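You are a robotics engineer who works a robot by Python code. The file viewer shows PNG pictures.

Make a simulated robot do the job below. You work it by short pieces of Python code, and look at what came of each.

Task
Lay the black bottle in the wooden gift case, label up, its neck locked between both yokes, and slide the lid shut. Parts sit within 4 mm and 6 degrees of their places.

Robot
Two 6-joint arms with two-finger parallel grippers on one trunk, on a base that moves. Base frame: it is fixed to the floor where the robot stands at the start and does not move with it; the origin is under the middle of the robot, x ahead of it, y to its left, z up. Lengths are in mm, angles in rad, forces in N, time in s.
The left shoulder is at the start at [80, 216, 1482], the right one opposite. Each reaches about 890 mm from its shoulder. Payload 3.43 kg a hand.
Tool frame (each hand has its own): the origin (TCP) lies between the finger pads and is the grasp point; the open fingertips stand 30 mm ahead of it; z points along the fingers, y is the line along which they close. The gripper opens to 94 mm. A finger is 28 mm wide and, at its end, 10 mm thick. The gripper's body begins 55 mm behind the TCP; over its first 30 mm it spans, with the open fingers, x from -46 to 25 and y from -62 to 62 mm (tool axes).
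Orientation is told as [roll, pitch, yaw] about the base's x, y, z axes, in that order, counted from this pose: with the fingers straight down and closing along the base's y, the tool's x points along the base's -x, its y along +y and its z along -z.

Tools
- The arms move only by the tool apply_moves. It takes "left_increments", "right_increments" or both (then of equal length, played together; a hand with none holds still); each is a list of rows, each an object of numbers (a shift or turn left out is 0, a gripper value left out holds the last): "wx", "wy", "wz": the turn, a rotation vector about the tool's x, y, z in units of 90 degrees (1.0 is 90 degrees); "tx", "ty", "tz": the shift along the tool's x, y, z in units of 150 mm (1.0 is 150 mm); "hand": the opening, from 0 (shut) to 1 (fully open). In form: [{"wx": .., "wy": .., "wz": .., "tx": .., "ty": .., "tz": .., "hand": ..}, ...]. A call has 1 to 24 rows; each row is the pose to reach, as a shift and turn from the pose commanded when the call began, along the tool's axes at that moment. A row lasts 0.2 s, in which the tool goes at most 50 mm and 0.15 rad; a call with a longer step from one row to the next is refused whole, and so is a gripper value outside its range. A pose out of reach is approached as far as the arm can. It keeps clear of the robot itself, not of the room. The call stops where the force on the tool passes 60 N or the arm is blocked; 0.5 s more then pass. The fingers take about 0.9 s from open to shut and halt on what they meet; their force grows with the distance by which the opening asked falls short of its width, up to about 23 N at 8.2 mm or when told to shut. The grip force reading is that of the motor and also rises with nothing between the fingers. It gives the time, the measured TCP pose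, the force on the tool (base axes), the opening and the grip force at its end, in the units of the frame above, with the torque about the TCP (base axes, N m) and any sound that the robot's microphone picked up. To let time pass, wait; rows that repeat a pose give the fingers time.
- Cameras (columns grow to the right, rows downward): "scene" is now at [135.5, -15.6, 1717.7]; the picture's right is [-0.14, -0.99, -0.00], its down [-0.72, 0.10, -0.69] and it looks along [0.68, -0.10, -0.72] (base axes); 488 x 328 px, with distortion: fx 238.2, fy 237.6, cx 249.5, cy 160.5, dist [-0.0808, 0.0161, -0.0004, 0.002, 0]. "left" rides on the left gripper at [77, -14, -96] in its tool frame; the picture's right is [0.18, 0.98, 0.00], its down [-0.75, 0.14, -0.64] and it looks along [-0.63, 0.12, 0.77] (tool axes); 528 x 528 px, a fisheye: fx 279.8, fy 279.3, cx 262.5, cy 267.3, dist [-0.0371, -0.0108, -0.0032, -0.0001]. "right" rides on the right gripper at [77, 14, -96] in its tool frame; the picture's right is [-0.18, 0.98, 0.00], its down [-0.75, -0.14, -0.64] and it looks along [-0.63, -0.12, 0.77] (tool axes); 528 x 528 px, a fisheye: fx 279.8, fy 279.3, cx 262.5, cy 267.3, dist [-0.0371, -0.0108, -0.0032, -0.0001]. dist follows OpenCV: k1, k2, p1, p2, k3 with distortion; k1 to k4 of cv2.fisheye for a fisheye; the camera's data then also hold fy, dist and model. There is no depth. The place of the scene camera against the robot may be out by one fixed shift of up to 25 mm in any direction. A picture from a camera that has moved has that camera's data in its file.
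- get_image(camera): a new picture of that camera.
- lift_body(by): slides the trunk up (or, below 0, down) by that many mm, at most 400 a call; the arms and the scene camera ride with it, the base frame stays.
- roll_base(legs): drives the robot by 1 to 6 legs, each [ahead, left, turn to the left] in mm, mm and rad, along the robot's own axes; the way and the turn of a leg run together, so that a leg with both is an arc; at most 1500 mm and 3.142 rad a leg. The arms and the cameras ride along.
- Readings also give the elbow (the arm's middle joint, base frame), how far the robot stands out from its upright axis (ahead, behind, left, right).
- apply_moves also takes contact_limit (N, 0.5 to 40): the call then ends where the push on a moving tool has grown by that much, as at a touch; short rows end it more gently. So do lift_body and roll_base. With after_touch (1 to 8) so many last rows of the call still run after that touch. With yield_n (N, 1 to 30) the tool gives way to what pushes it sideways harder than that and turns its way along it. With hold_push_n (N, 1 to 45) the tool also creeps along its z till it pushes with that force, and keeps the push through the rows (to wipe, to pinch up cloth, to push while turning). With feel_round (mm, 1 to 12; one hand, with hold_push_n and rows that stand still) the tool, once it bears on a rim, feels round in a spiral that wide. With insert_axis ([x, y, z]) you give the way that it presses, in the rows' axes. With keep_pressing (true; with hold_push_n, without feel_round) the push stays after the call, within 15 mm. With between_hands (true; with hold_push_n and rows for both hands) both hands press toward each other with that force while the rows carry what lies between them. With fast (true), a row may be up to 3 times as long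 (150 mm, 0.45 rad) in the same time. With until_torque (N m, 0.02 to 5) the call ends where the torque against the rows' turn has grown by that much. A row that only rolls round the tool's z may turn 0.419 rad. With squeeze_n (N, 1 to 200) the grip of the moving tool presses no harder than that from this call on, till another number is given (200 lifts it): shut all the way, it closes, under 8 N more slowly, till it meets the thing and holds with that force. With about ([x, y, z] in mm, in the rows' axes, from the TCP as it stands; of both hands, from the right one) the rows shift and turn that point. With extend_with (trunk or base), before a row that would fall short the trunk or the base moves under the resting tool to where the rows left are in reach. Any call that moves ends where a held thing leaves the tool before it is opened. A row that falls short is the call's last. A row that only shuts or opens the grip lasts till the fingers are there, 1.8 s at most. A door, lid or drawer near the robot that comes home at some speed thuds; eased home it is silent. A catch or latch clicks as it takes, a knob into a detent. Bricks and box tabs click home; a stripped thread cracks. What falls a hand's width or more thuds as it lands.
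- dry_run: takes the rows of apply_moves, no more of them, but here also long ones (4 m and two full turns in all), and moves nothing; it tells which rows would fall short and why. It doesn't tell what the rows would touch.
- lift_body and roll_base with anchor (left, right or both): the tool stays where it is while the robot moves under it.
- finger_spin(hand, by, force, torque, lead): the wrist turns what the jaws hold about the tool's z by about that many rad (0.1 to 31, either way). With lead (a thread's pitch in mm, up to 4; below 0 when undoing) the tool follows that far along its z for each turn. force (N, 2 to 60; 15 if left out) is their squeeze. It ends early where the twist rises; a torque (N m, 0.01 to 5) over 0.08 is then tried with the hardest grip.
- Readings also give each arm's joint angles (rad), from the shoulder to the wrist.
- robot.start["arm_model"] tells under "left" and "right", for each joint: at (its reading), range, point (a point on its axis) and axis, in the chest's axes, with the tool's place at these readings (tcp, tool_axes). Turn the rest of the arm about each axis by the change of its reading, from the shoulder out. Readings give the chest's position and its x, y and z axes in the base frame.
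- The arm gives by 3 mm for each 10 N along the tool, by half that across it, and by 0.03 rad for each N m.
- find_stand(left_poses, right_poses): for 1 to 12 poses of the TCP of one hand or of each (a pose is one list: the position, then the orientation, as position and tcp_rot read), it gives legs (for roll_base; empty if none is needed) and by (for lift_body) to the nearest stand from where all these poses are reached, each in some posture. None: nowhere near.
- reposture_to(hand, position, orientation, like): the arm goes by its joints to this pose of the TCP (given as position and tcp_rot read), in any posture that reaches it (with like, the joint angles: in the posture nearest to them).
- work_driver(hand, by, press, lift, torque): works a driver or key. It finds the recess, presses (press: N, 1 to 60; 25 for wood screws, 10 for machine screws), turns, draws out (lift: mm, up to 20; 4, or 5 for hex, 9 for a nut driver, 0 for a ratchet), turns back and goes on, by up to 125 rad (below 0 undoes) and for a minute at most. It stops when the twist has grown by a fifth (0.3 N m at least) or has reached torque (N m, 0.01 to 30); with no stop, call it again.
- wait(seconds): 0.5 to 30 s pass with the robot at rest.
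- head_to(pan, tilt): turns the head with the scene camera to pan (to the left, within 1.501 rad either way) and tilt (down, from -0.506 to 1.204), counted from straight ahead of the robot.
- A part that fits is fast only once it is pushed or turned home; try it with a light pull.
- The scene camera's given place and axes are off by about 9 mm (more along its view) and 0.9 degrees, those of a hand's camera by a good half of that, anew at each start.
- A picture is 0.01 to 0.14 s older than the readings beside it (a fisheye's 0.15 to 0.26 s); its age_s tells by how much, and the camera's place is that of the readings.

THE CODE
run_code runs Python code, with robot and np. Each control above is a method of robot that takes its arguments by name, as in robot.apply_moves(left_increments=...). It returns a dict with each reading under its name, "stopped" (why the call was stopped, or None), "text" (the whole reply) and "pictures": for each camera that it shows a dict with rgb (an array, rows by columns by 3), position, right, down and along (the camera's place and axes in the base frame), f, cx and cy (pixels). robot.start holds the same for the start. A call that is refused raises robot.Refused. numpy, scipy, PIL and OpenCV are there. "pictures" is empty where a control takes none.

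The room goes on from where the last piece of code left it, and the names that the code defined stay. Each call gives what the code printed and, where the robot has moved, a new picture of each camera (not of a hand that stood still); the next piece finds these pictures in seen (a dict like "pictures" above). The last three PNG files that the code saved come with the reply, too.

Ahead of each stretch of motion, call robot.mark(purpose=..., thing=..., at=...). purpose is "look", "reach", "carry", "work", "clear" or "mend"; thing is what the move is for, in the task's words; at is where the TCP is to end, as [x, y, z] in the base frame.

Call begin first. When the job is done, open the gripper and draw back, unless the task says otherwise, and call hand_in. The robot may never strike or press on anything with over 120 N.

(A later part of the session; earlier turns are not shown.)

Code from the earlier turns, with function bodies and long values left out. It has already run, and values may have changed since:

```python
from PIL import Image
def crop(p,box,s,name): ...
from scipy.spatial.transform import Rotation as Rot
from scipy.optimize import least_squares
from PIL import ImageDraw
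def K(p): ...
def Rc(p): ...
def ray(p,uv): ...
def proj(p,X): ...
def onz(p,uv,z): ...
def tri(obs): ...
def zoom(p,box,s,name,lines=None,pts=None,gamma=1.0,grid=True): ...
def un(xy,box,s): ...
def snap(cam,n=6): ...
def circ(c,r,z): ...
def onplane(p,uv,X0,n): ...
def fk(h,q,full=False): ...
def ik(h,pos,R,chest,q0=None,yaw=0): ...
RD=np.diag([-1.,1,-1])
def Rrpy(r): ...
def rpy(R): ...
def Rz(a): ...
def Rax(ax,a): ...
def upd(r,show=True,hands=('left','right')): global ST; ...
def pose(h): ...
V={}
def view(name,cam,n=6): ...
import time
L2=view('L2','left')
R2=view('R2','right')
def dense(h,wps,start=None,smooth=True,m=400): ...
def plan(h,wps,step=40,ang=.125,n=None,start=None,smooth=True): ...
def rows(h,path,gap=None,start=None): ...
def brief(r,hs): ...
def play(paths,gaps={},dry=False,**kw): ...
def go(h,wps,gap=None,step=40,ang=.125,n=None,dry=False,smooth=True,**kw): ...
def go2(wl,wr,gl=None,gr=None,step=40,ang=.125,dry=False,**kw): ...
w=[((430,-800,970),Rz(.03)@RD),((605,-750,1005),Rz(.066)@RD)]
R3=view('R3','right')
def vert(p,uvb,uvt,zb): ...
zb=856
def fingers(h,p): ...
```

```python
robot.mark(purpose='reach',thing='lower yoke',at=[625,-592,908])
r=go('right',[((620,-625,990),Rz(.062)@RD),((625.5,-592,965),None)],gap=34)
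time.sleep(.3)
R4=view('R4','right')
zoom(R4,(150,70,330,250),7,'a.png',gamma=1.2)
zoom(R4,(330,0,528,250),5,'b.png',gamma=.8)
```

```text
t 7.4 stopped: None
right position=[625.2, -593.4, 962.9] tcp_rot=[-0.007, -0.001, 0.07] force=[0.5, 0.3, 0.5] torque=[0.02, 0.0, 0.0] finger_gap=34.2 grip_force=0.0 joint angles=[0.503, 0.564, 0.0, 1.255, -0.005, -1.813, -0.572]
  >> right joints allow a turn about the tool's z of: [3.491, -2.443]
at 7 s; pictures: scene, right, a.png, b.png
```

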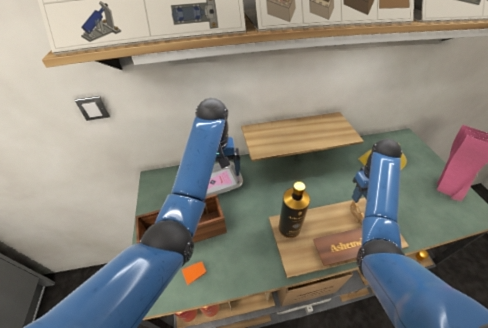

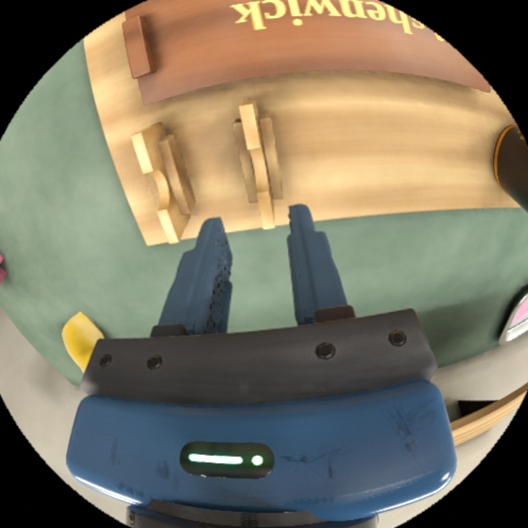

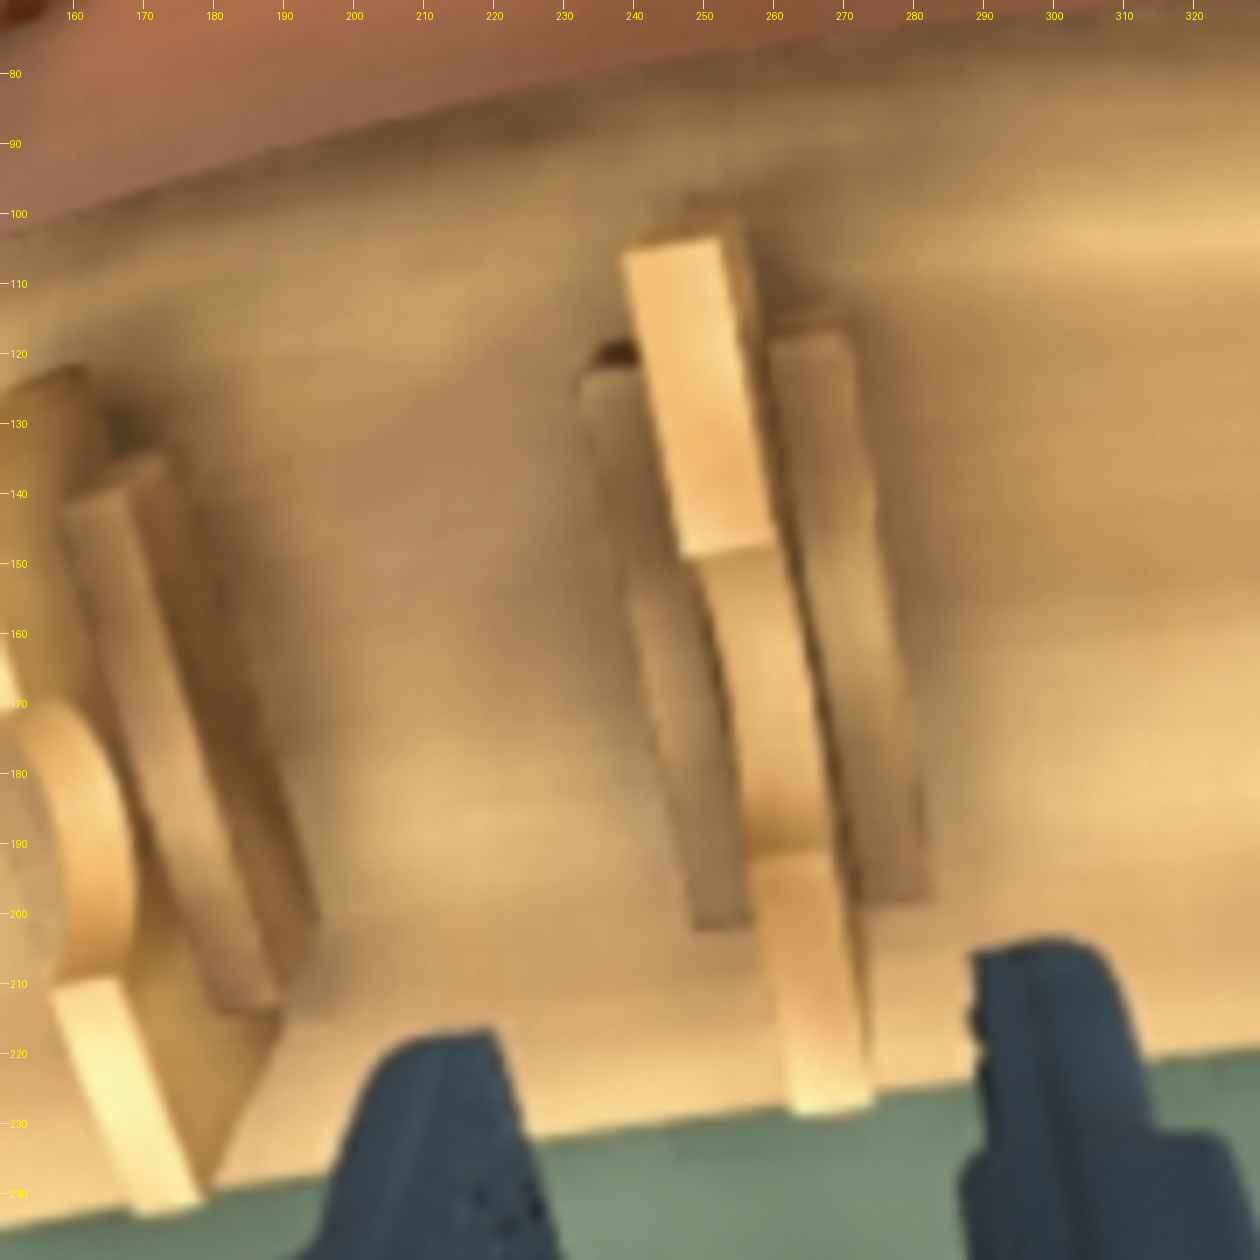

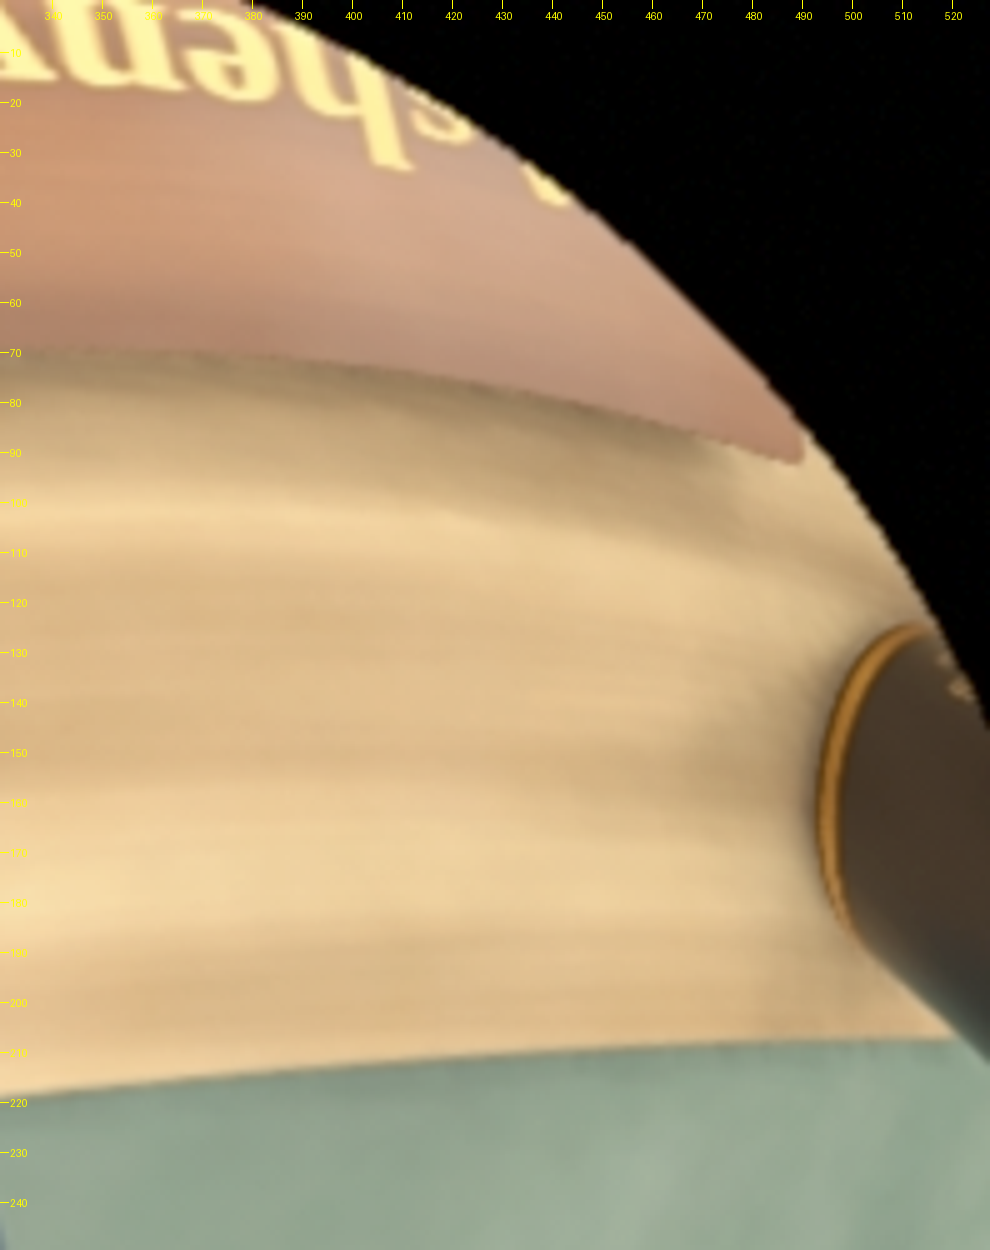

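```python
for n,p in V.items():
    if p['cam']=='scene': continue
    t,R=p['poses'][p['cam']]
    print(n,R.T@(p['position']-t),Rot.from_matrix(R.T@Rc(p)).as_rotvec()*1000)
zoom(R4,(100,0,260,130),8,'a.png',gamma=1)
zoom(R4,(115,110,215,260),8,'b.png',gamma=1.2)
zoom(R3,(260,0,528,240),5,'c.png',gamma=1)
```

```text
L0 [ 76.604 -14.8   -96.477] [-579.298 -481.266 1324.992]
R0 [ 76.4    14.404 -96.014] [-505.736 -607.329 1675.034]
L1 [ 76.705 -12.9   -94.777] [-579.577 -479.042 1326.   ]
R1 [ 77.2    15.103 -96.615] [-503.165 -610.403 1678.485]
L2 [ 75.694 -12.312 -93.849] [-579.317 -481.978 1325.109]
R2 [ 76.491  14.7   -95.647] [-507.502 -607.812 1677.335]
R3 [ 77.585  14.86  -95.938] [-503.836 -609.538 1675.758]
R4 [ 75.346  14.242 -95.877] [-507.665 -609.21  1676.254]
at 7 s; pictures: a.png, b.png, c.png
```

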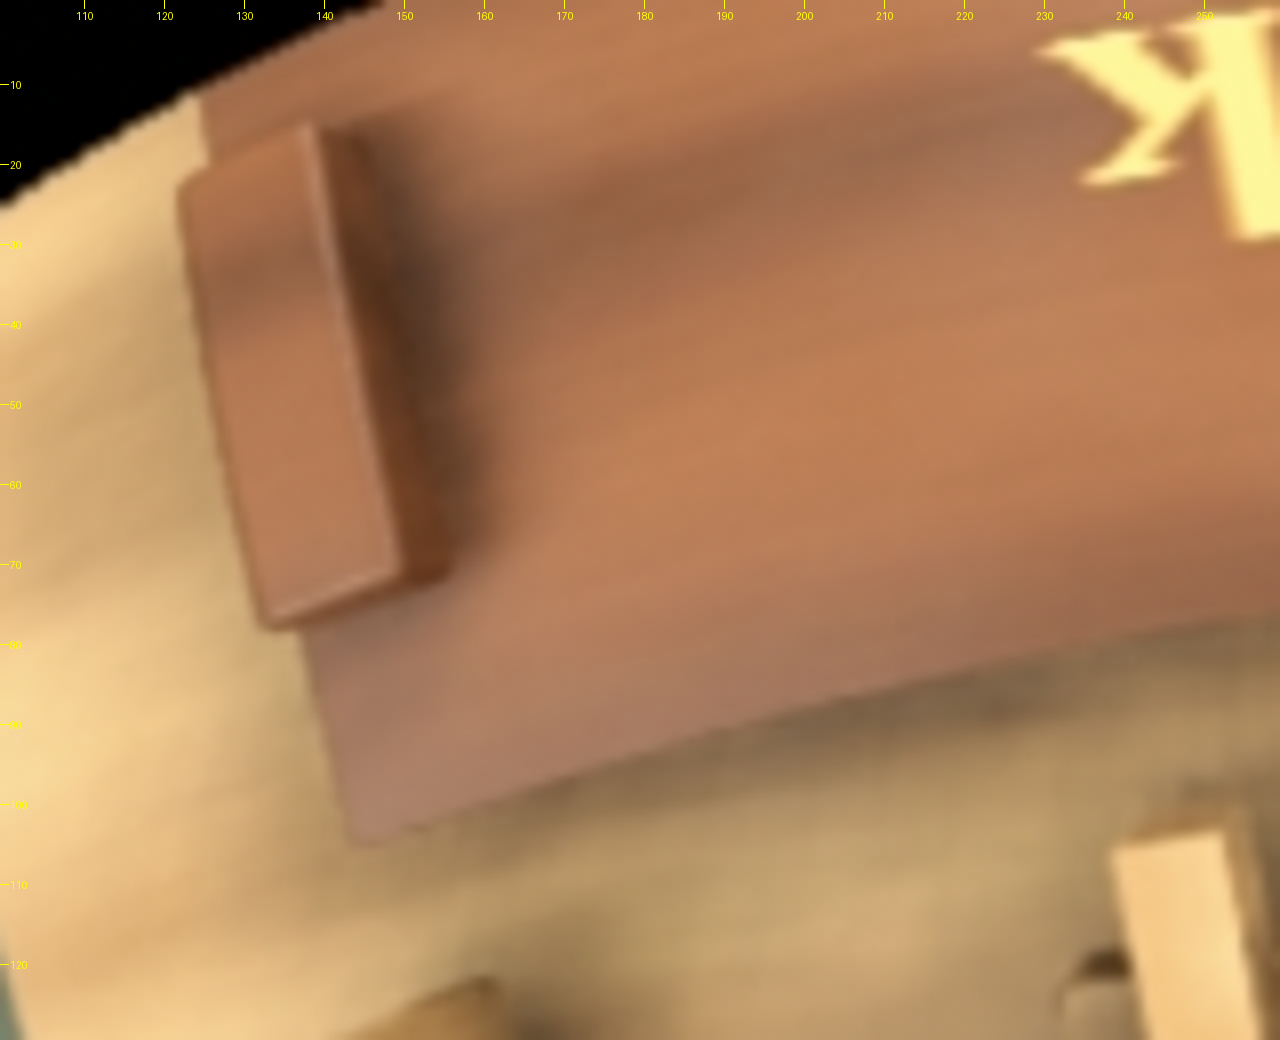

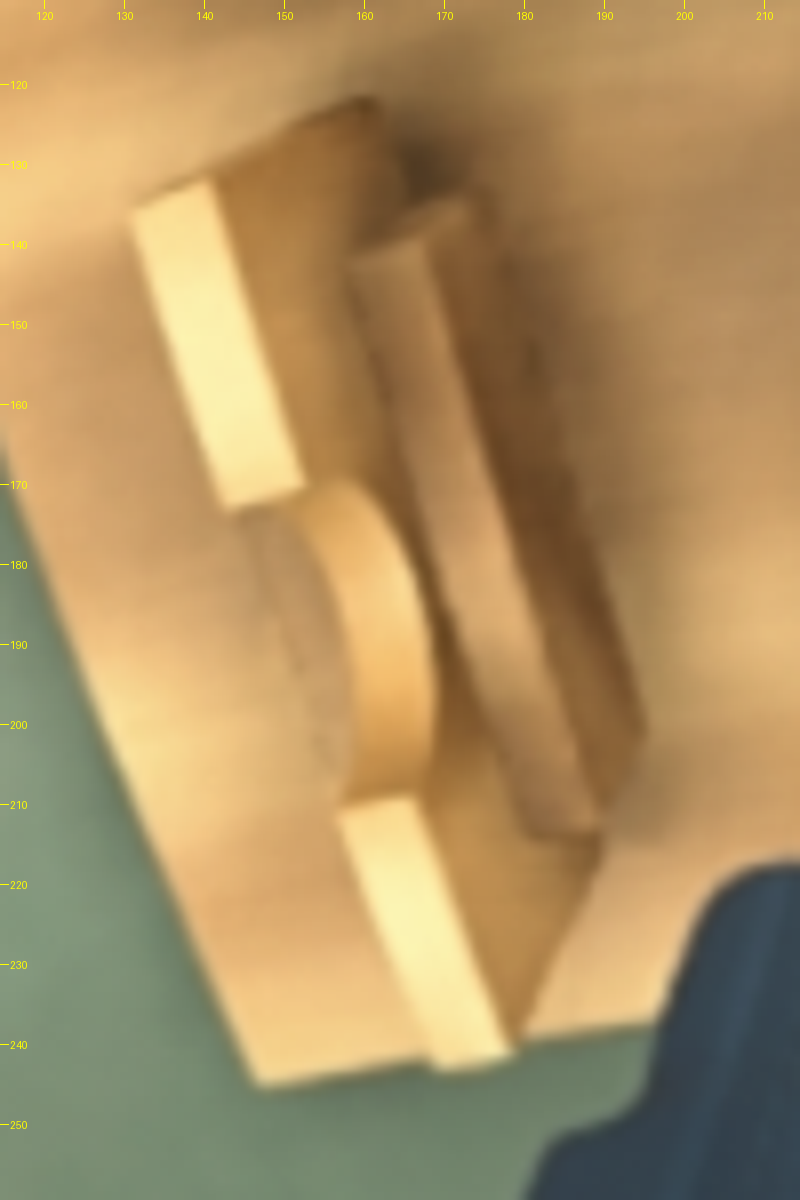

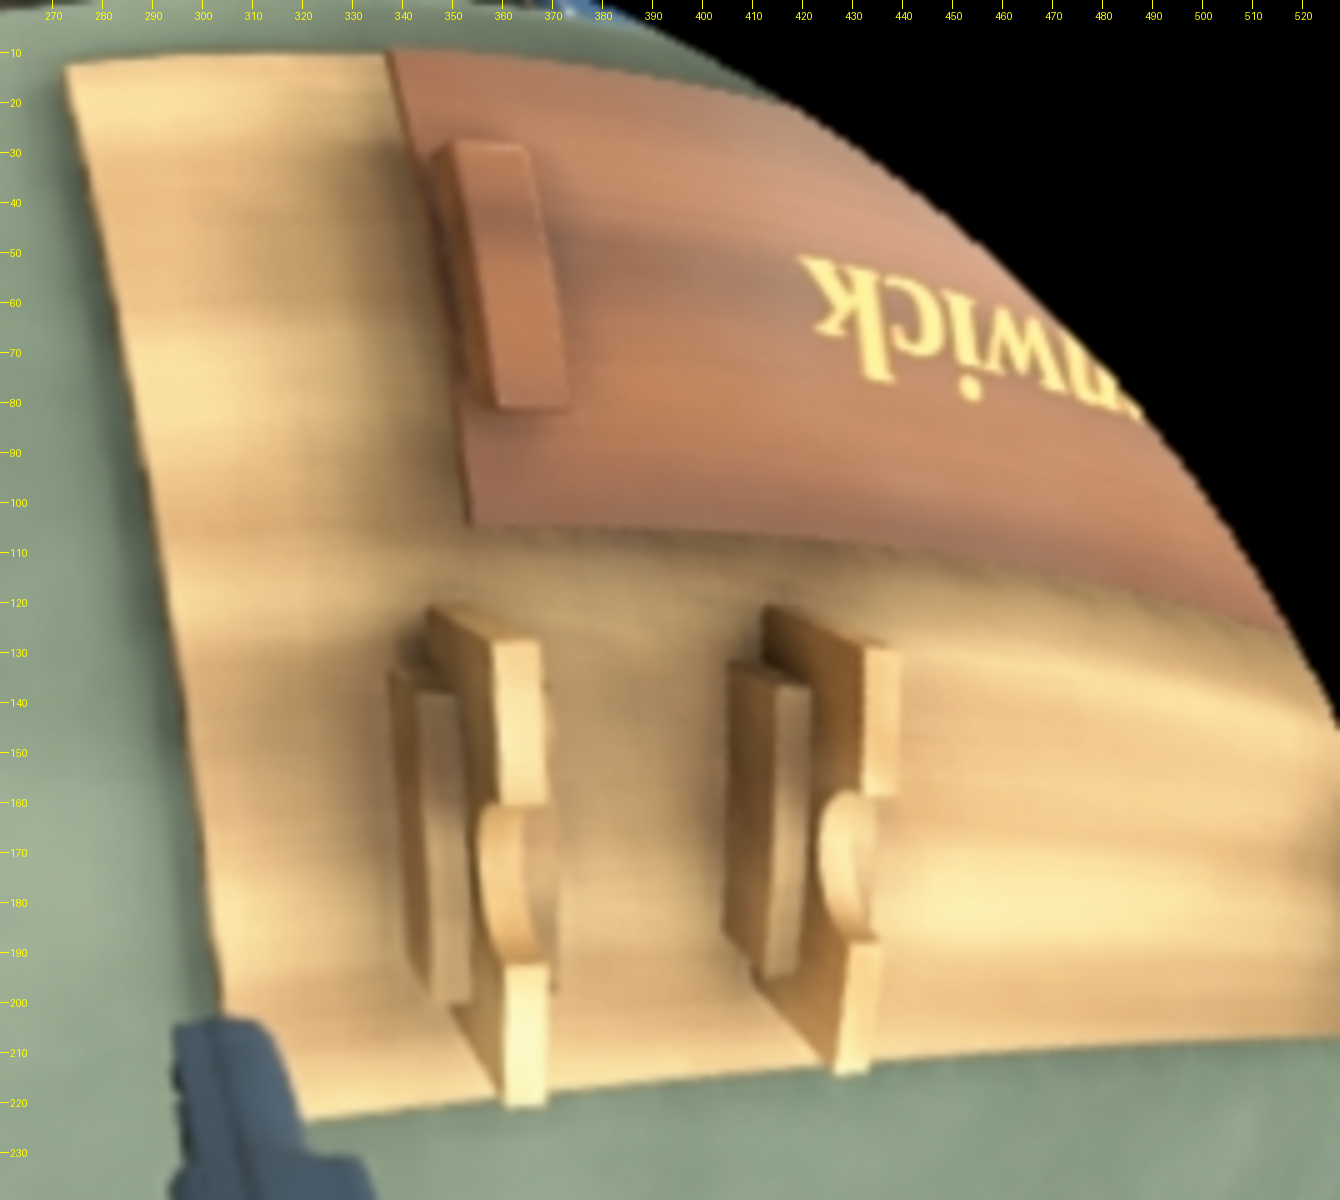

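```python
for n in('L0','L1','L2','R0','R1','R2'): print(n,V[n]['position'],V[n]['poses'][V[n]['cam']][0],Rot.from_matrix(Rc(V[n])).as_rotvec()*1000)
def tiles(items,name,half=14,s=11,cols=4,gamma=.8):
    W=(2*half)*s; out=Image.new('RGB',(cols*(W+4),((len(items)-1)//cols+1)*(W+4)))
    for i,it in enumerate(items):
        p,uv=it[0],it[1]
        if isinstance(p,str): p=V[p]
        u,v=int(round(uv[0])),int(round(uv[1])); box=(u-half,v-half,u+half,v+half)
        a=np.array(Image.fromarray(p['rgb']).crop(box)).astype(float)
        a=(a-a.min())/(a.max()-a.min()+1e-6); im=Image.fromarray((255*a**gamma).astype(np.uint8)).resize((W,W),Image.BICUBIC)
        d=ImageDraw.Draw(im)
        for k in range(box[0],box[2]):
            if k%5==0: x=(k-box[0]+.5)*s; d.line([x,0,x,6],fill=(255,255,0)); d.text((x-8,7),str(k),fill=(255,255,0))
        for k in range(box[1],box[3]):
            if k%5==0: y=(k-box[1]+.5)*s; d.line([0,y,6,y],fill=(255,255,0)); d.text((8,y-5),str(k),fill=(255,255,0))
        x=(uv[0]-box[0]+.5)*s; y=(uv[1]-box[1]+.5)*s
        d.line([x-4,y,x+4,y],fill=(255,0,0)); d.line([x,y-4,x,y+4],fill=(255,0,0))
        d.text((W-150,W-12),f"{it[2] if len(it)>2 else ''} {uv[0]:.1f},{uv[1]:.1f}",fill=(0,255,255))
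        out.paste(im,((i%cols)*(W+4),(i//cols)*(W+4)))
    out.save(name)
tiles([(R3,(214.7,217)),(R3,(226.5,256)),(R3,(294,204.5)),(R4,(220,216.3)),(R4,(287.7,205.7)),(R4,(232,255)),(R2,(168,226)),(R2,(184,262)),(R2,(344.7,199.5)),(R2,(345.5,240)),(L2,(186.5,194.3)),(L2,(185,235)),(L2,(356.7,227)),(L2,(341.7,262))],'a.png')
tiles([(R4,(106,360)),(R4,(155,362)),(R4,(325,351)),(R4,(397,338)),(L2,(136,329.5)),(L2,(206,343)),(L2,(368,359)),(L2,(416,359))],'b.png')
```

```text
L0 [ 561.3  -15.6 1252.6] [ 638.    -0.8 1156.2] [1661.091 2002.231  727.233]
L1 [ 561.1  -14.7 1182.9] [ 637.9   -1.8 1088.2] [1663.188 2003.04   727.948]
L2 [ 633.3 -130.9 1181.6] [ 708.9 -118.4 1087.7] [1663.386 2002.86   727.955]
R0 [ 164.8 -688.9 1096.1] [ 241.2 -703.4 1000.1] [1955.149 1626.151  589.603]
R1 [ 165.3 -688.4 1026.6] [ 242.5 -703.6  930. ] [1956.891 1621.458  585.92 ]
R2 [ 237.4 -804.6 1024.1] [ 313.7 -819.3  928.3] [1958.78  1624.344  590.52 ]
at 7 s; pictures: a.png, b.png
```

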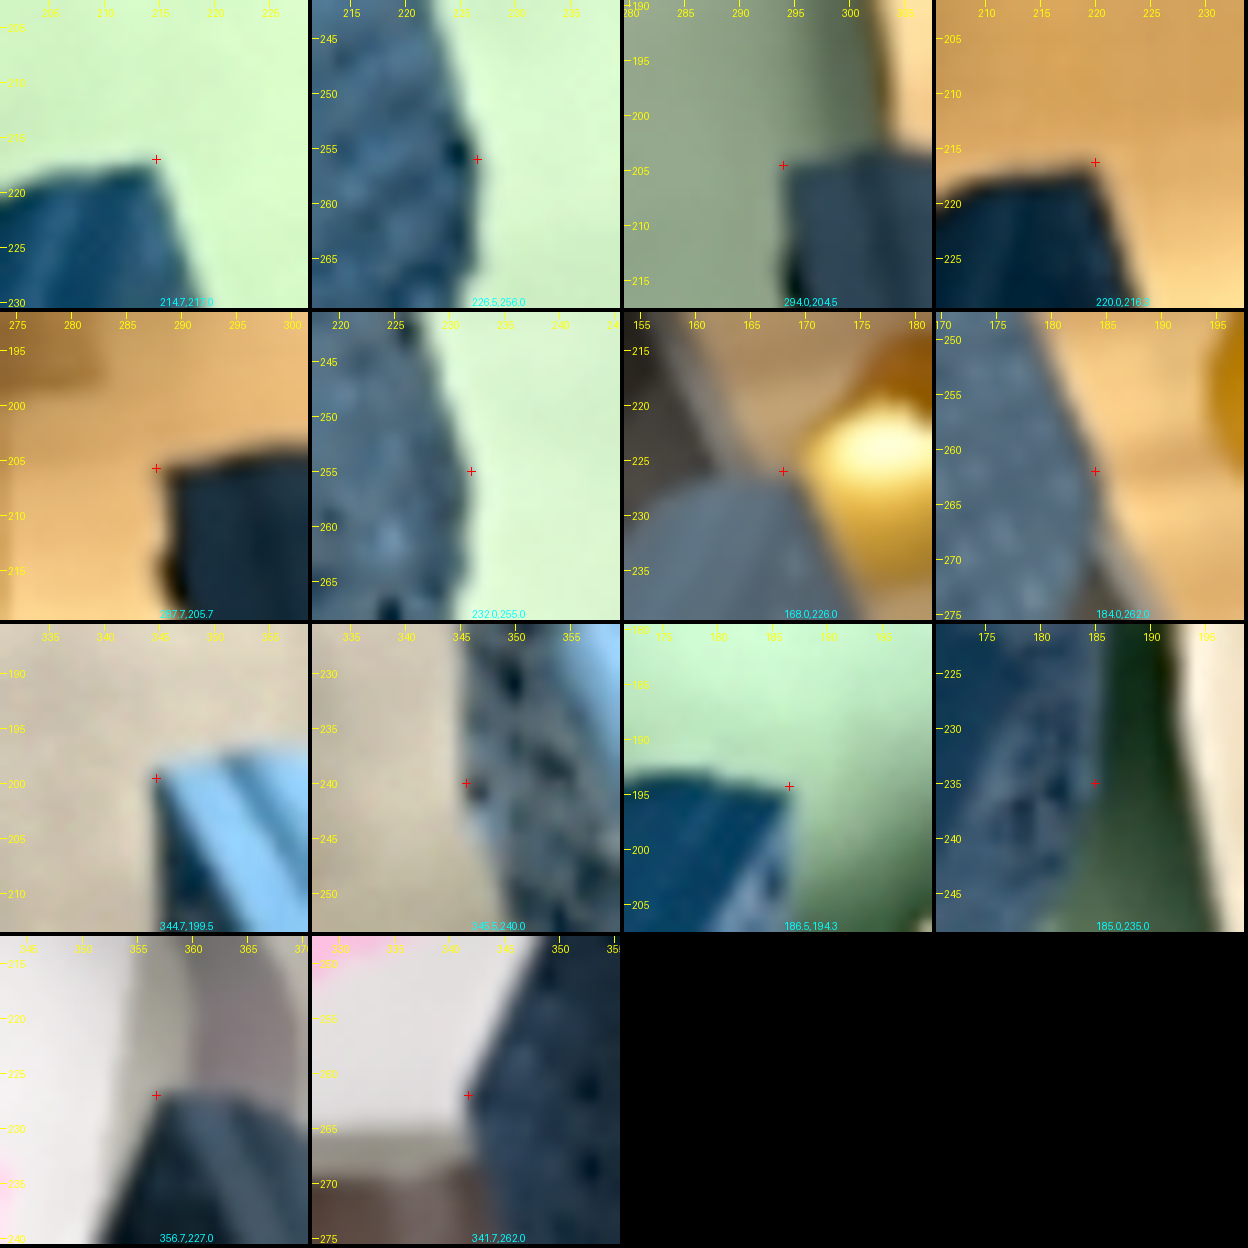

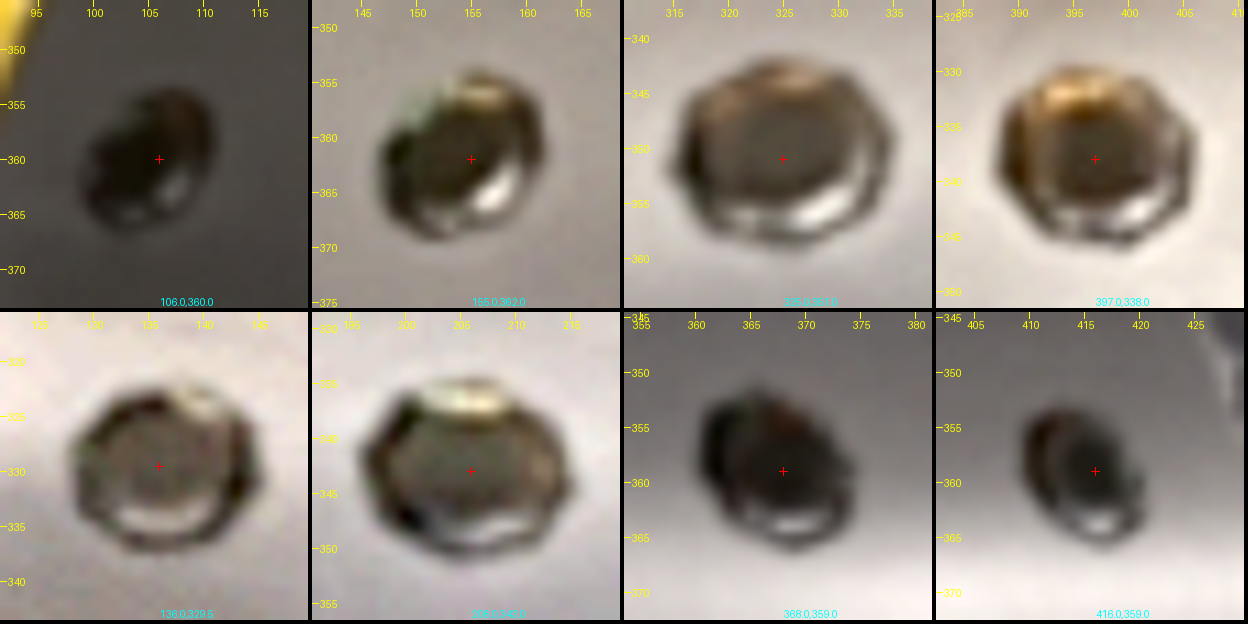

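```python
MT={'left':np.array([76.6,-14,-95.8]),'right':np.array([76.6,14,-95.8])}
MR={h:Rot.from_matrix([p['poses'][h][1].T@Rc(p) for p in V.values() if p['cam']==h]).mean().as_matrix() for h in MT}
def toolof(p):
    h=p['cam']; t,R=p['poses'][h]; R2_=Rc(p)@MR[h].T
    Rm=Rot.from_matrix([R,R2_]).mean().as_matrix()
    return (t+p['position']-Rm@MT[h])/2,Rm
PR={}; X={}
def par(n,v,s): 
    v=np.atleast_1d(np.array(v,float)); PR[n]=(v.copy(),np.ones_like(v)*s); X[n]=v.copy()
for h in MT: par('m'+h,np.zeros(6),np.array([3,3,3,5.5,5.5,5.5]))
par('mscene',np.zeros(6),np.array([12,12,12,10,10,10.]))
def tool(n,X=X):
    p=V[n]
    if 'tool' not in p: p['tool']=toolof(p)
    t,R=p['tool']; e=X.get('v'+n,np.zeros(6))
    return t+e[:3],Rot.from_rotvec(e[3:]/1e3).as_matrix()@R
def mk(p,t,R):
    q=dict(p); q['position']=t; q['right'],q['down'],q['along']=R.T; q['R']=R; return q
_Rc=Rc
def Rc(p): return p['R'] if 'R' in p else _Rc(p)
def camT(n,X=X):
    p=V[n]; h=p['cam']; m=X['m'+h]
    return mk(p,MT[h]+m[:3],Rot.from_rotvec(m[3:]/1e3).as_matrix()@MR[h])
def cam(n,X=X):
    p=V[n]
    if p['cam']=='scene':
        m=X['mscene']+X.get('v'+n,np.zeros(6)); return mk(p,p['position']+m[:3],Rot.from_rotvec(m[3:]/1e3).as_matrix()@Rc(p))
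    t,R=tool(n,X); c=camT(n,X); return mk(p,t+R@c['position'],R@c['R'])
OBS={}
def needv(n):
    if 'v'+n not in X: par('v'+n,np.zeros(6),np.array([.45,.45,.45,1.1,1.1,1.1]))
def pt(key,n,f,uv,s=.5,intool=False):
    needv(n); OBS[(key,n)]=('p',n,f,np.array(uv,float),s,intool)
def res1(o,X,C):
    kind,n,f,uv,s,it=o
    if (n,it) not in C: C[(n,it)]=(camT if it else cam)(n,X)
    c=C[(n,it)]
    if kind=='p': return ((proj(c,f(X))-uv)/s).ravel()
    if kind=='e':
        A,B=f(X); nn=np.cross(A-c['position'],B-c['position']); nn/=np.linalg.norm(nn)
        return (uv@c['R'].T)@nn*c['f']/s
    if kind=='g': return f(X,c,uv@c['R'].T)/s
def solve(free=None,verbose=True):
    names=list(X) if free is None else free; sz=np.cumsum([0]+[len(X[n]) for n in names])
    def unpack(x):
        Y=dict(X)
        for i,n in enumerate(names): Y[n]=x[sz[i]:sz[i+1]]
        return Y
    def f(x):
        Y=unpack(x); C={}
        r=np.concatenate([res1(o,Y,C) for o in OBS.values()])
        r=np.sign(r)*np.sqrt(2*4*(np.sqrt(1+r*r/4)-1))
        return np.concatenate([r]+[(Y[n]-PR[n][0])/PR[n][1] for n in names])
    s=least_squares(f,np.concatenate([X[n] for n in names]),method='lm',x_scale='jac',xtol=1e-7,ftol=1e-6)
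    X.update(unpack(s.x)); sd=np.sqrt(np.diag(np.linalg.inv(s.jac.T@s.jac)))
    print('cost',s.cost,len(s.fun))
    for i,n in enumerate(names):
        if verbose and not n.startswith('v'): print(n,X[n].round(2),'+-',sd[sz[i]:sz[i+1]].round(1))
    C={}
    for k,o in OBS.items():
        r=res1(o,X,C)*o[4]
        if np.sqrt(np.mean(r**2))>.9: print('  big',k,r[:4].round(1))
par('tip',[12,30,0],np.array([2,.5,.3]))
def tipf(sx,sy,g): return lambda X:np.array([sx*X['tip'][0],sy*(g/2+X['tip'][2]),X['tip'][1]])
for n,sx,sy,g,uv,s in [('R3',1,-1,40.2,(214.6,217.1),.5),('R3',-1,-1,40.2,(226.5,256),1),('R3',1,1,40.2,(293.8,204.5),.5),('R4',1,-1,34.1,(220.2,216.4),.5),('R4',1,1,34.1,(287.7,205.7),.5),('R4',-1,-1,34.1,(232,255),1),('R2',1,-1,94,(168.8,226),.8),('R2',-1,-1,94,(185,264),1.5),('R2',1,1,94,(344.2,198.3),.6),('R2',-1,1,94,(344.7,239),1.5),('L2',1,-1,94,(186.7,194.3),.5),('L2',-1,-1,94,(185.5,235),1.5),('L2',1,1,94,(356.9,226.3),.5),('L2',-1,1,94,(341.3,262),.7)]:
    pt(('tip',sx,sy),n,tipf(sx,sy,g),uv,s,True)
par('scr',[22,-62,20,40],10)
def scrf(i): return lambda X:np.array([X['scr'][0],[-X['scr'][3],-X['scr'][2],X['scr'][2],X['scr'][3]][i],X['scr'][1]])
for n,L in(('R4',[(104.9,360.2),(154.2,361.7),(324.8,350.7),(397,337.9)]),('L2',[(136.5,329.7),(205.7,342.8),(367.3,358.7),(415,359.5)])):
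    for i,uv in enumerate(L): pt(('scr',i),n,scrf(i),uv,.5,True)
# world models
par('z',[850,856],20)   # table, board
par('yk',[85,40,8,29,20],10) # len,h,thick,notch,holder h
par('y1',[607.5,-593.4,62],50);par('y2',[610.5,-663.5,62],50)
def loc(P_,a,b,z):
    c,s=np.cos(P_[2]/1e3),np.sin(P_[2]/1e3); return np.array([P_[0]+c*a-s*b,P_[1]+s*a+c*b,z])
def yf(k,i,sy,top=1): return lambda X:loc(X[k],[-X['yk'][0],-X['yk'][3],X['yk'][3],X['yk'][0]][i]/2,sy*X['yk'][2]/2,X['z'][1]+top*X['yk'][1])
for k,n,L in [('y2','R3',[(358,127.7),(367.3,127.5),(359.5,160.5),(369,160.3),(360.5,192.5),(369.3,192.2),(360.3,221),(368.8,220.7)]),('y1','R3',[(432.5,129),(439.7,129.8),(432,158.5),(439,158.8),(429.5,188),(436.2,188),(426.2,214.7),(433.2,214.3)]),
  ('y1','R4',[(238.2,105.7),(252,103.2),(246.8,149.3),(260.2,147),(256.5,192.7),(268.3,191),(262.3,228.8),(274.2,227.4)]),('y2','R4',[(130.5,135.7),(140.6,131.4),(142.8,173.5),(152.6,170.2),(156.6,210.8),(166,209),(168.7,243.6),(178.7,241.3)])]:
    for j,uv in enumerate(L): pt((k,j),n,yf(k,j//2,(-1,1)[j%2]),uv)
pt('y2b0','R3',yf('y2',0,-1,0),(344.8,120.5),1);pt('y2b3','R3',yf('y2',3,-1,0),(349,201),1);pt('y1b0','R3',yf('y1',0,-1,0),(412,120.3),1);pt('y1b3','R3',yf('y1',3,-1,0),(409.5,196.5),1)
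pt('y2b0','R4',yf('y2',0,1,0),(161.3,121),1);pt('y2b3','R4',yf('y2',3,1,0),(190.3,216),1)
par('lid',[506,-667.5,50],50); par('ld',[92,270,875,50,12,12,2],30) # width,len,ztop,barlen,barw,barh,baroff
def lf(sx,e): return lambda X:loc(X['lid'],sx*X['ld'][0]/2,e*X['ld'][1],X['ld'][2])
def bf(sx,e,top=1): return lambda X:loc(X['lid'],sx*X['ld'][3]/2,X['ld'][6]+e*X['ld'][4],X['ld'][2]+top*X['ld'][5])
pt('l-0','R3',lf(-1,0),(338,8.7));pt('l+0','R3',lf(1,0),(354,104.7));pt('l+0','R4',lf(1,0),(143.7,105.8));pt('l+1','R4',lf(1,1),(490.7,93),1)
for n,L in(('R3',[(350,27.5),(364.7,28.3),(359.2,81.2),(373.5,81.7)]),('R4',[(121.3,22.5),(138.8,14.5),(132,78.3),(149.7,70.8)])):
    for j,uv in enumerate(L): pt(('bar',j),n,bf((-1,1)[j//2],j%2),uv,.6)
pt('barb','R3',bf(1,0,0),(354.3,81.3),1);pt('barb','R4',bf(1,1,0),(156,71.5),1)
par('brd',[688,-715,65],50);par('bd',[225,450],30)
def brf(a,b): return lambda X:loc(X['brd'],-a*X['bd'][0],b*X['bd'][1],X['z'][1])
pt('br00','R4',brf(0,0),(146.8,245.8));pt('br10','R3',brf(1,0),(272.3,12.7));pt('br01','L0',brf(0,1),(102,123),.8);pt('br11','R0',brf(1,1),(521.5,266),1)
par('case',[662,-90.5,180],50);par('cd',[100,272,8,955,945,858],30) # Wo,Lo,tw,zr,ze,zf
def cf(sx,ix,e,ie,z):
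    return lambda X:loc(X['case'],sx*(X['cd'][0]/2-ix*X['cd'][2]),e*X['cd'][1]+(1-2*e)*ie*X['cd'][2],{'r':X['cd'][3],'e':X['cd'][4],'f':X['cd'][5],'t':X['z'][0]}[z])
for n,L in {'L0':[((-1,0,0,0,'r'),(176,114)),((-1,1,0,0,'r'),(176.7,120)),((1,0,0,0,'r'),(184.8,193.7)),((1,1,0,0,'r'),(184.1,187.5)),((-1,0,1,0,'r'),(417.9,127.7)),((-1,1,1,1,'r'),(411,132.3)),((1,0,1,0,'r'),(402.7,200.3)),((1,1,1,1,'r'),(398.5,193.8)),((-1,0,0,0,'t'),(197.5,103.8))],
 'L1':[((-1,0,0,0,'r'),(152.6,126.6)),((-1,1,0,0,'r'),(153.6,134.5)),((-1,0,1,0,'r'),(449.3,144.8)),((-1,1,1,1,'r'),(441.5,150.7)),((1,0,1,0,'r'),(426.3,229.2)),((1,1,1,1,'r'),(422.6,222))],
 'L2':[((-1,0,0,0,'r'),(301.8,67)),((-1,1,0,0,'r'),(301,75.5)),((1,0,0,0,'r'),(296.8,178)),((1,1,0,0,'r'),(297,169.7)),((-1,0,0,0,'t'),(291.5,70.2))]}.items():
    for a,uv in L: pt(('c',a),n,cf(*a),uv,.6 if a[4]!='t' else 1.2)
t0=time.time();solve();print(time.time()-t0)
zoom(L2,(430,90,528,220),9,'a.png',gamma=.7)
zoom(L2,(10,0,190,120),6,'b.png',gamma=.7)
```

```text
cost 39.89516162901443 300
mleft [ 3.5  -4.29 -3.74 13.4  -6.53 -9.77] +- [0.6 0.4 0.8 1.9 2.9 2.5]
mright [ 1.14  3.12 -1.34  3.54 11.32 -6.85] +- [0.6 0.3 0.8 1.7 2.8 2.1]
mscene [0. 0. 0. 0. 0. 0.] +- [12. 12. 12. 10. 10. 10.]
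tip [13.05 30.14  0.45] +- [0.2 0.5 0.2]
scr [ 23.35 -62.49  21.45  39.15] +- [0.7 0.8 0.3 0.5]
z [847.47 858.32] +- [6.4 1.3]
yk [84.73 39.11  7.91 29.3  20.  ] +- [ 0.4  0.7  0.1  0.2 10. ]
y1 [ 603.32 -591.58   56.46] +- [0.7 0.4 3.8]
y2 [ 607.17 -661.38   55.47] +- [0.7 0.4 3.8]
lid [ 502.63 -666.05   56.51] +- [0.7 0.5 3.8]
ld [ 91.86 268.24 876.3   48.46  12.6   11.93   2.39] +- [0.6 1.9 1.3 0.4 0.3 0.7 0.3]
brd [ 674.52 -706.68   59.61] +- [1.  0.7 3. ]
bd [217.63 441.71] +- [1.1 1.9]
case [ 664.71 -100.37  192.79] +- [0.8 0.5 2.6]
cd [102.21 279.71   8.2  950.6  945.   858.  ] +- [ 0.7  1.4  0.3  1.6 30.  30. ]
  big (('tip', -1, -1), 'R2') [-0.6 -1.4]
3.337747573852539
at 7 s; pictures: a.png, b.png
```

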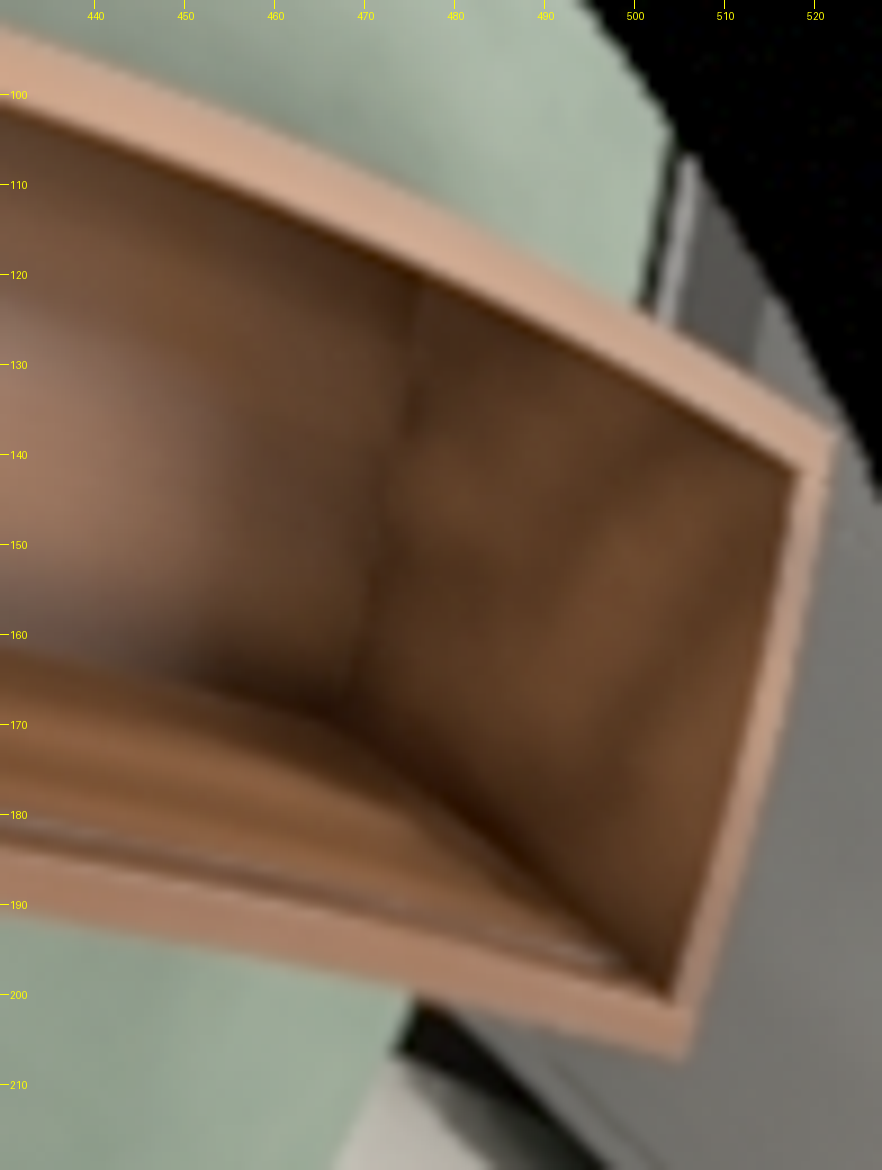

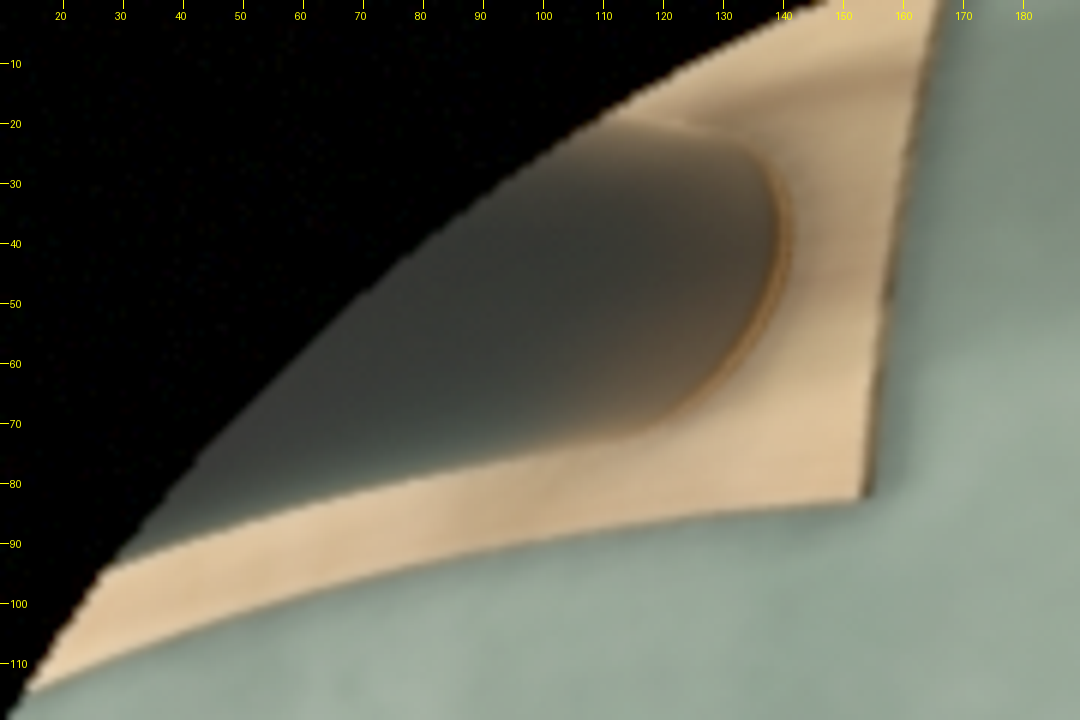

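```python
for a,uv in [((-1,0,1,0,'r'),(522.7,138)),((-1,1,1,1,'r'),(518.4,141.7)),((1,0,1,0,'r'),(505.6,207.5)),((1,1,1,1,'r'),(504,201.3))]: pt(('c',a),'L2',cf(*a),uv,.6)
for n,uv in(('L2',(467,168.5)),('L1',(392.5,187.7)),('L0',(375.5,168))): pt('fl1',n,cf(1,1,1,1,'f'),uv,1.2)
for n,uv in(('L1',(194.3,179.8)),('L0',(205.5,162.5))): pt('fl0',n,cf(1,1,0,1,'f'),uv,1.)
pt('br01','L2',brf(0,1),(152.6,83),.6)
from scipy.ndimage import map_coordinates, gaussian_filter1d
def findedge(c,Q,w=2.5,thr=3):
    # Q: dense 3D polyline; returns sub-pixel edge points
    uv=proj(c,Q); tg=np.gradient(uv,axis=0); tg/=np.linalg.norm(tg,axis=1)[:,None]; nr=np.c_[-tg[:,1],tg[:,0]]
    s=np.arange(-w-1,w+1.01,.25); im=c['rgb'].astype(float); out=[]
    for q,t,nn in zip(uv,tg,nr):
        if np.hypot(q[0]-262.5,q[1]-267.3)>286 or min(q)<3 or max(q)>524: continue
        pts=q+s[:,None,None]*nn+np.array([-1,0,1])[None,:,None]*t
        pr=np.stack([map_coordinates(im[...,k],[pts[...,1],pts[...,0]],order=1).mean(1) for k in range(3)],1)
        g=np.linalg.norm(gaussian_filter1d(pr,2.5,axis=0,order=1,mode='nearest'),axis=1)*4
        i=4+np.argmax(g[4:-4])
        if g[i]<thr or g[i]<g[i-1] or g[i]<g[i+1]: continue
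        d=.5*(g[i-1]-g[i+1])/(g[i-1]-2*g[i]+g[i+1]-1e-9); out.append(q+(s[i]+.25*d)*nn)
    return np.array(out)
def camrays(c,uv): return ray(c,np.array(uv,float).reshape(-1,2))@Rc(c)
def edge(key,n,fa,fb,t0=.08,t1=.92,N=8,w=2.,s=.7,intool=False,thr=3):
    needv(n); c=(camT if intool else cam)(n); A,B=fa(X),fb(X)
    uv=findedge(c,A+np.linspace(t0,t1,N)[:,None]*(B-A),w,thr)
    if len(uv)<2: print('no edge',key,n); return
    OBS[(key,n)]=('e',n,lambda X:(fa(X),fb(X)),camrays(c,uv),s,intool)
def online(key,n,fa,fb,uv,s=.5,intool=False):
    needv(n); OBS[(key,n)]=('e',n,lambda X:(fa(X),fb(X)),camrays(cam(n),uv),s,intool)
online('ewo','L2',cf(-1,1,0,0,'e'),cf(1,1,0,0,'e'),[(300.2,85),(299,120),(296.8,160)],.7);online('ewi','L2',cf(-1,1,0,1,'e'),cf(1,1,0,1,'e'),[(309.5,85),(308,120),(305.3,160)])
online('ewo','L0',cf(-1,1,0,0,'e'),cf(1,1,0,0,'e'),[(180.2,125),(182.5,150),(185.8,180)]);online('ewi','L0',cf(-1,1,0,1,'e'),cf(1,1,0,1,'e'),[(186.6,125),(189,150),(192,180)])
par('rb',[53,9.5,5,5,936],10) # slot centre, slot width, rib width, rib depth, rib top z
def rf(sx,su,out,face,z='t'):
    return lambda X:loc(X['case'],sx*(X['cd'][0]/2-X['cd'][2]-face*X['rb'][3]),X['rb'][0]+su*(X['rb'][1]/2+out*X['rb'][2]),X['rb'][4] if z=='t' else X['cd'][5])
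def hf(k,sx,sy,out): return lambda X:loc(X[k],sx*X['hd'][0]/2,sy*(X['hd'][1]+out*X['hd'][2]),X['z'][1]+X['yk'][4])
par('hd',[60,4.5,8],5)
pt('h0','R3',hf('y1',-1,-1,1),(414.7,136.7),.7);pt('h1','R3',hf('y1',1,-1,1),(412,195.5),.7);pt('h0','R4',hf('y1',-1,-1,1),(232,123),1);pt('h1','R4',hf('y1',1,-1,1),(248.5,202.7),.7);pt('h2','R4',hf('y1',1,1,1),(282.7,198),.7);pt('h3','R4',hf('y1',-1,1,1),(270.5,116.2),.7)
solve(verbose=False)
def caselines():
    L=[[cf(*a)(X) for a in [(-1,1,0,0,'r'),(-1,0,0,0,'r'),(-1,0,1,0,'r'),(1,0,1,0,'r'),(1,0,0,0,'r'),(1,1,0,0,'r'),(1,1,1,1,'r'),(-1,1,1,1,'r'),(-1,1,0,0,'r')]]]
    L.append([cf(*a)(X) for a in [(-1,1,0,0,'e'),(1,1,0,0,'e'),(1,1,0,1,'e'),(-1,1,0,1,'e')]])
    L.append([cf(*a)(X) for a in [(-1,1,0,1,'f'),(1,1,0,1,'f'),(1,1,1,1,'f'),(-1,1,1,1,'f')]])
    L.append([cf(*a)(X) for a in [(1,0,0,0,'t'),(-1,0,0,0,'t'),(-1,0,1,0,'t')]])
    return L
def riblines(sides=(1,-1)):
    L=[]
    for sx in sides:
        for su in(1,-1):
            L.append([rf(sx,su,*a)(X) for a in[(0,1,'b'),(0,1),(0,0),(1,0),(1,1),(1,1,'b')]])
    return L
def tocase(Q):
    d=np.array(Q)-np.r_[X['case'][:2],0]; return d@Rz(X['case'][2]/1e3)
for k in('z','yk','y1','case','cd','hd','mleft','mright'): print(k,X[k])
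for o in [[('L2',(341,166.7)),('L1',(211.2,206.8)),('L0',(221,181.2))],[('L2',(361.7,168.3)),('L1',(232.5,206.7)),('L0',(238.8,180.5))],[('L2',(362.6,162.5)),('L1',(233.3,200.5)),('L0',(239.3,175.3))],[('L2',(371.3,91.3)),('L1',(228.7,130.5)),('L0',(236.8,118.8))],[('L2',(348.7,87.3)),('L1',(205.5,131.7)),('L0',(217.7,119.8))]]:
    Q,e=tri([(cam(n),uv) for n,uv in o]); print(tocase(Q),np.round(e,1))
zoom(cam('L2'),(280,58,390,190),9,'a.png',gamma=.7,lines=caselines()+riblines())
zoom(cam('L1'),(140,70,470,240),5,'b.png',gamma=.7,lines=caselines()+riblines())
zoom(L2,(315,132,375,182),20,'c.png',gamma=.6)
```

```text
cost 46.77054091712502 352
  big (('tip', -1, -1), 'R2') [-0.5 -1.4]
  big ('fl1', 'L2') [0.1 1.9]
z [848.778 857.941]
yk [84.816 39.357  7.911 29.331 20.784]
y1 [ 603.441 -591.564   55.287]
case [ 664.418 -100.468  191.905]
cd [101.777 278.724   8.153 951.8   939.957 857.687]
hd [60.098  4.479  7.979]
mleft [ 3.608 -4.136 -3.721 14.651 -7.333 -9.134]
mright [ 1.19   3.104 -1.312  3.372 10.972 -6.375]
[ 42.868  43.667 935.516] [0.1 0.2 0.2]
[ 43.155  65.618 934.279] [0.2 0.3 0.2]
[ 37.301  66.392 931.883] [0.1 0.2 0.4]
[-36.759  65.719 934.745] [0.  0.3 0.3]
[-36.726  44.039 934.736] [0.1 0.3 0.4]
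at 7 s; pictures: a.png, b.png, c.png
```

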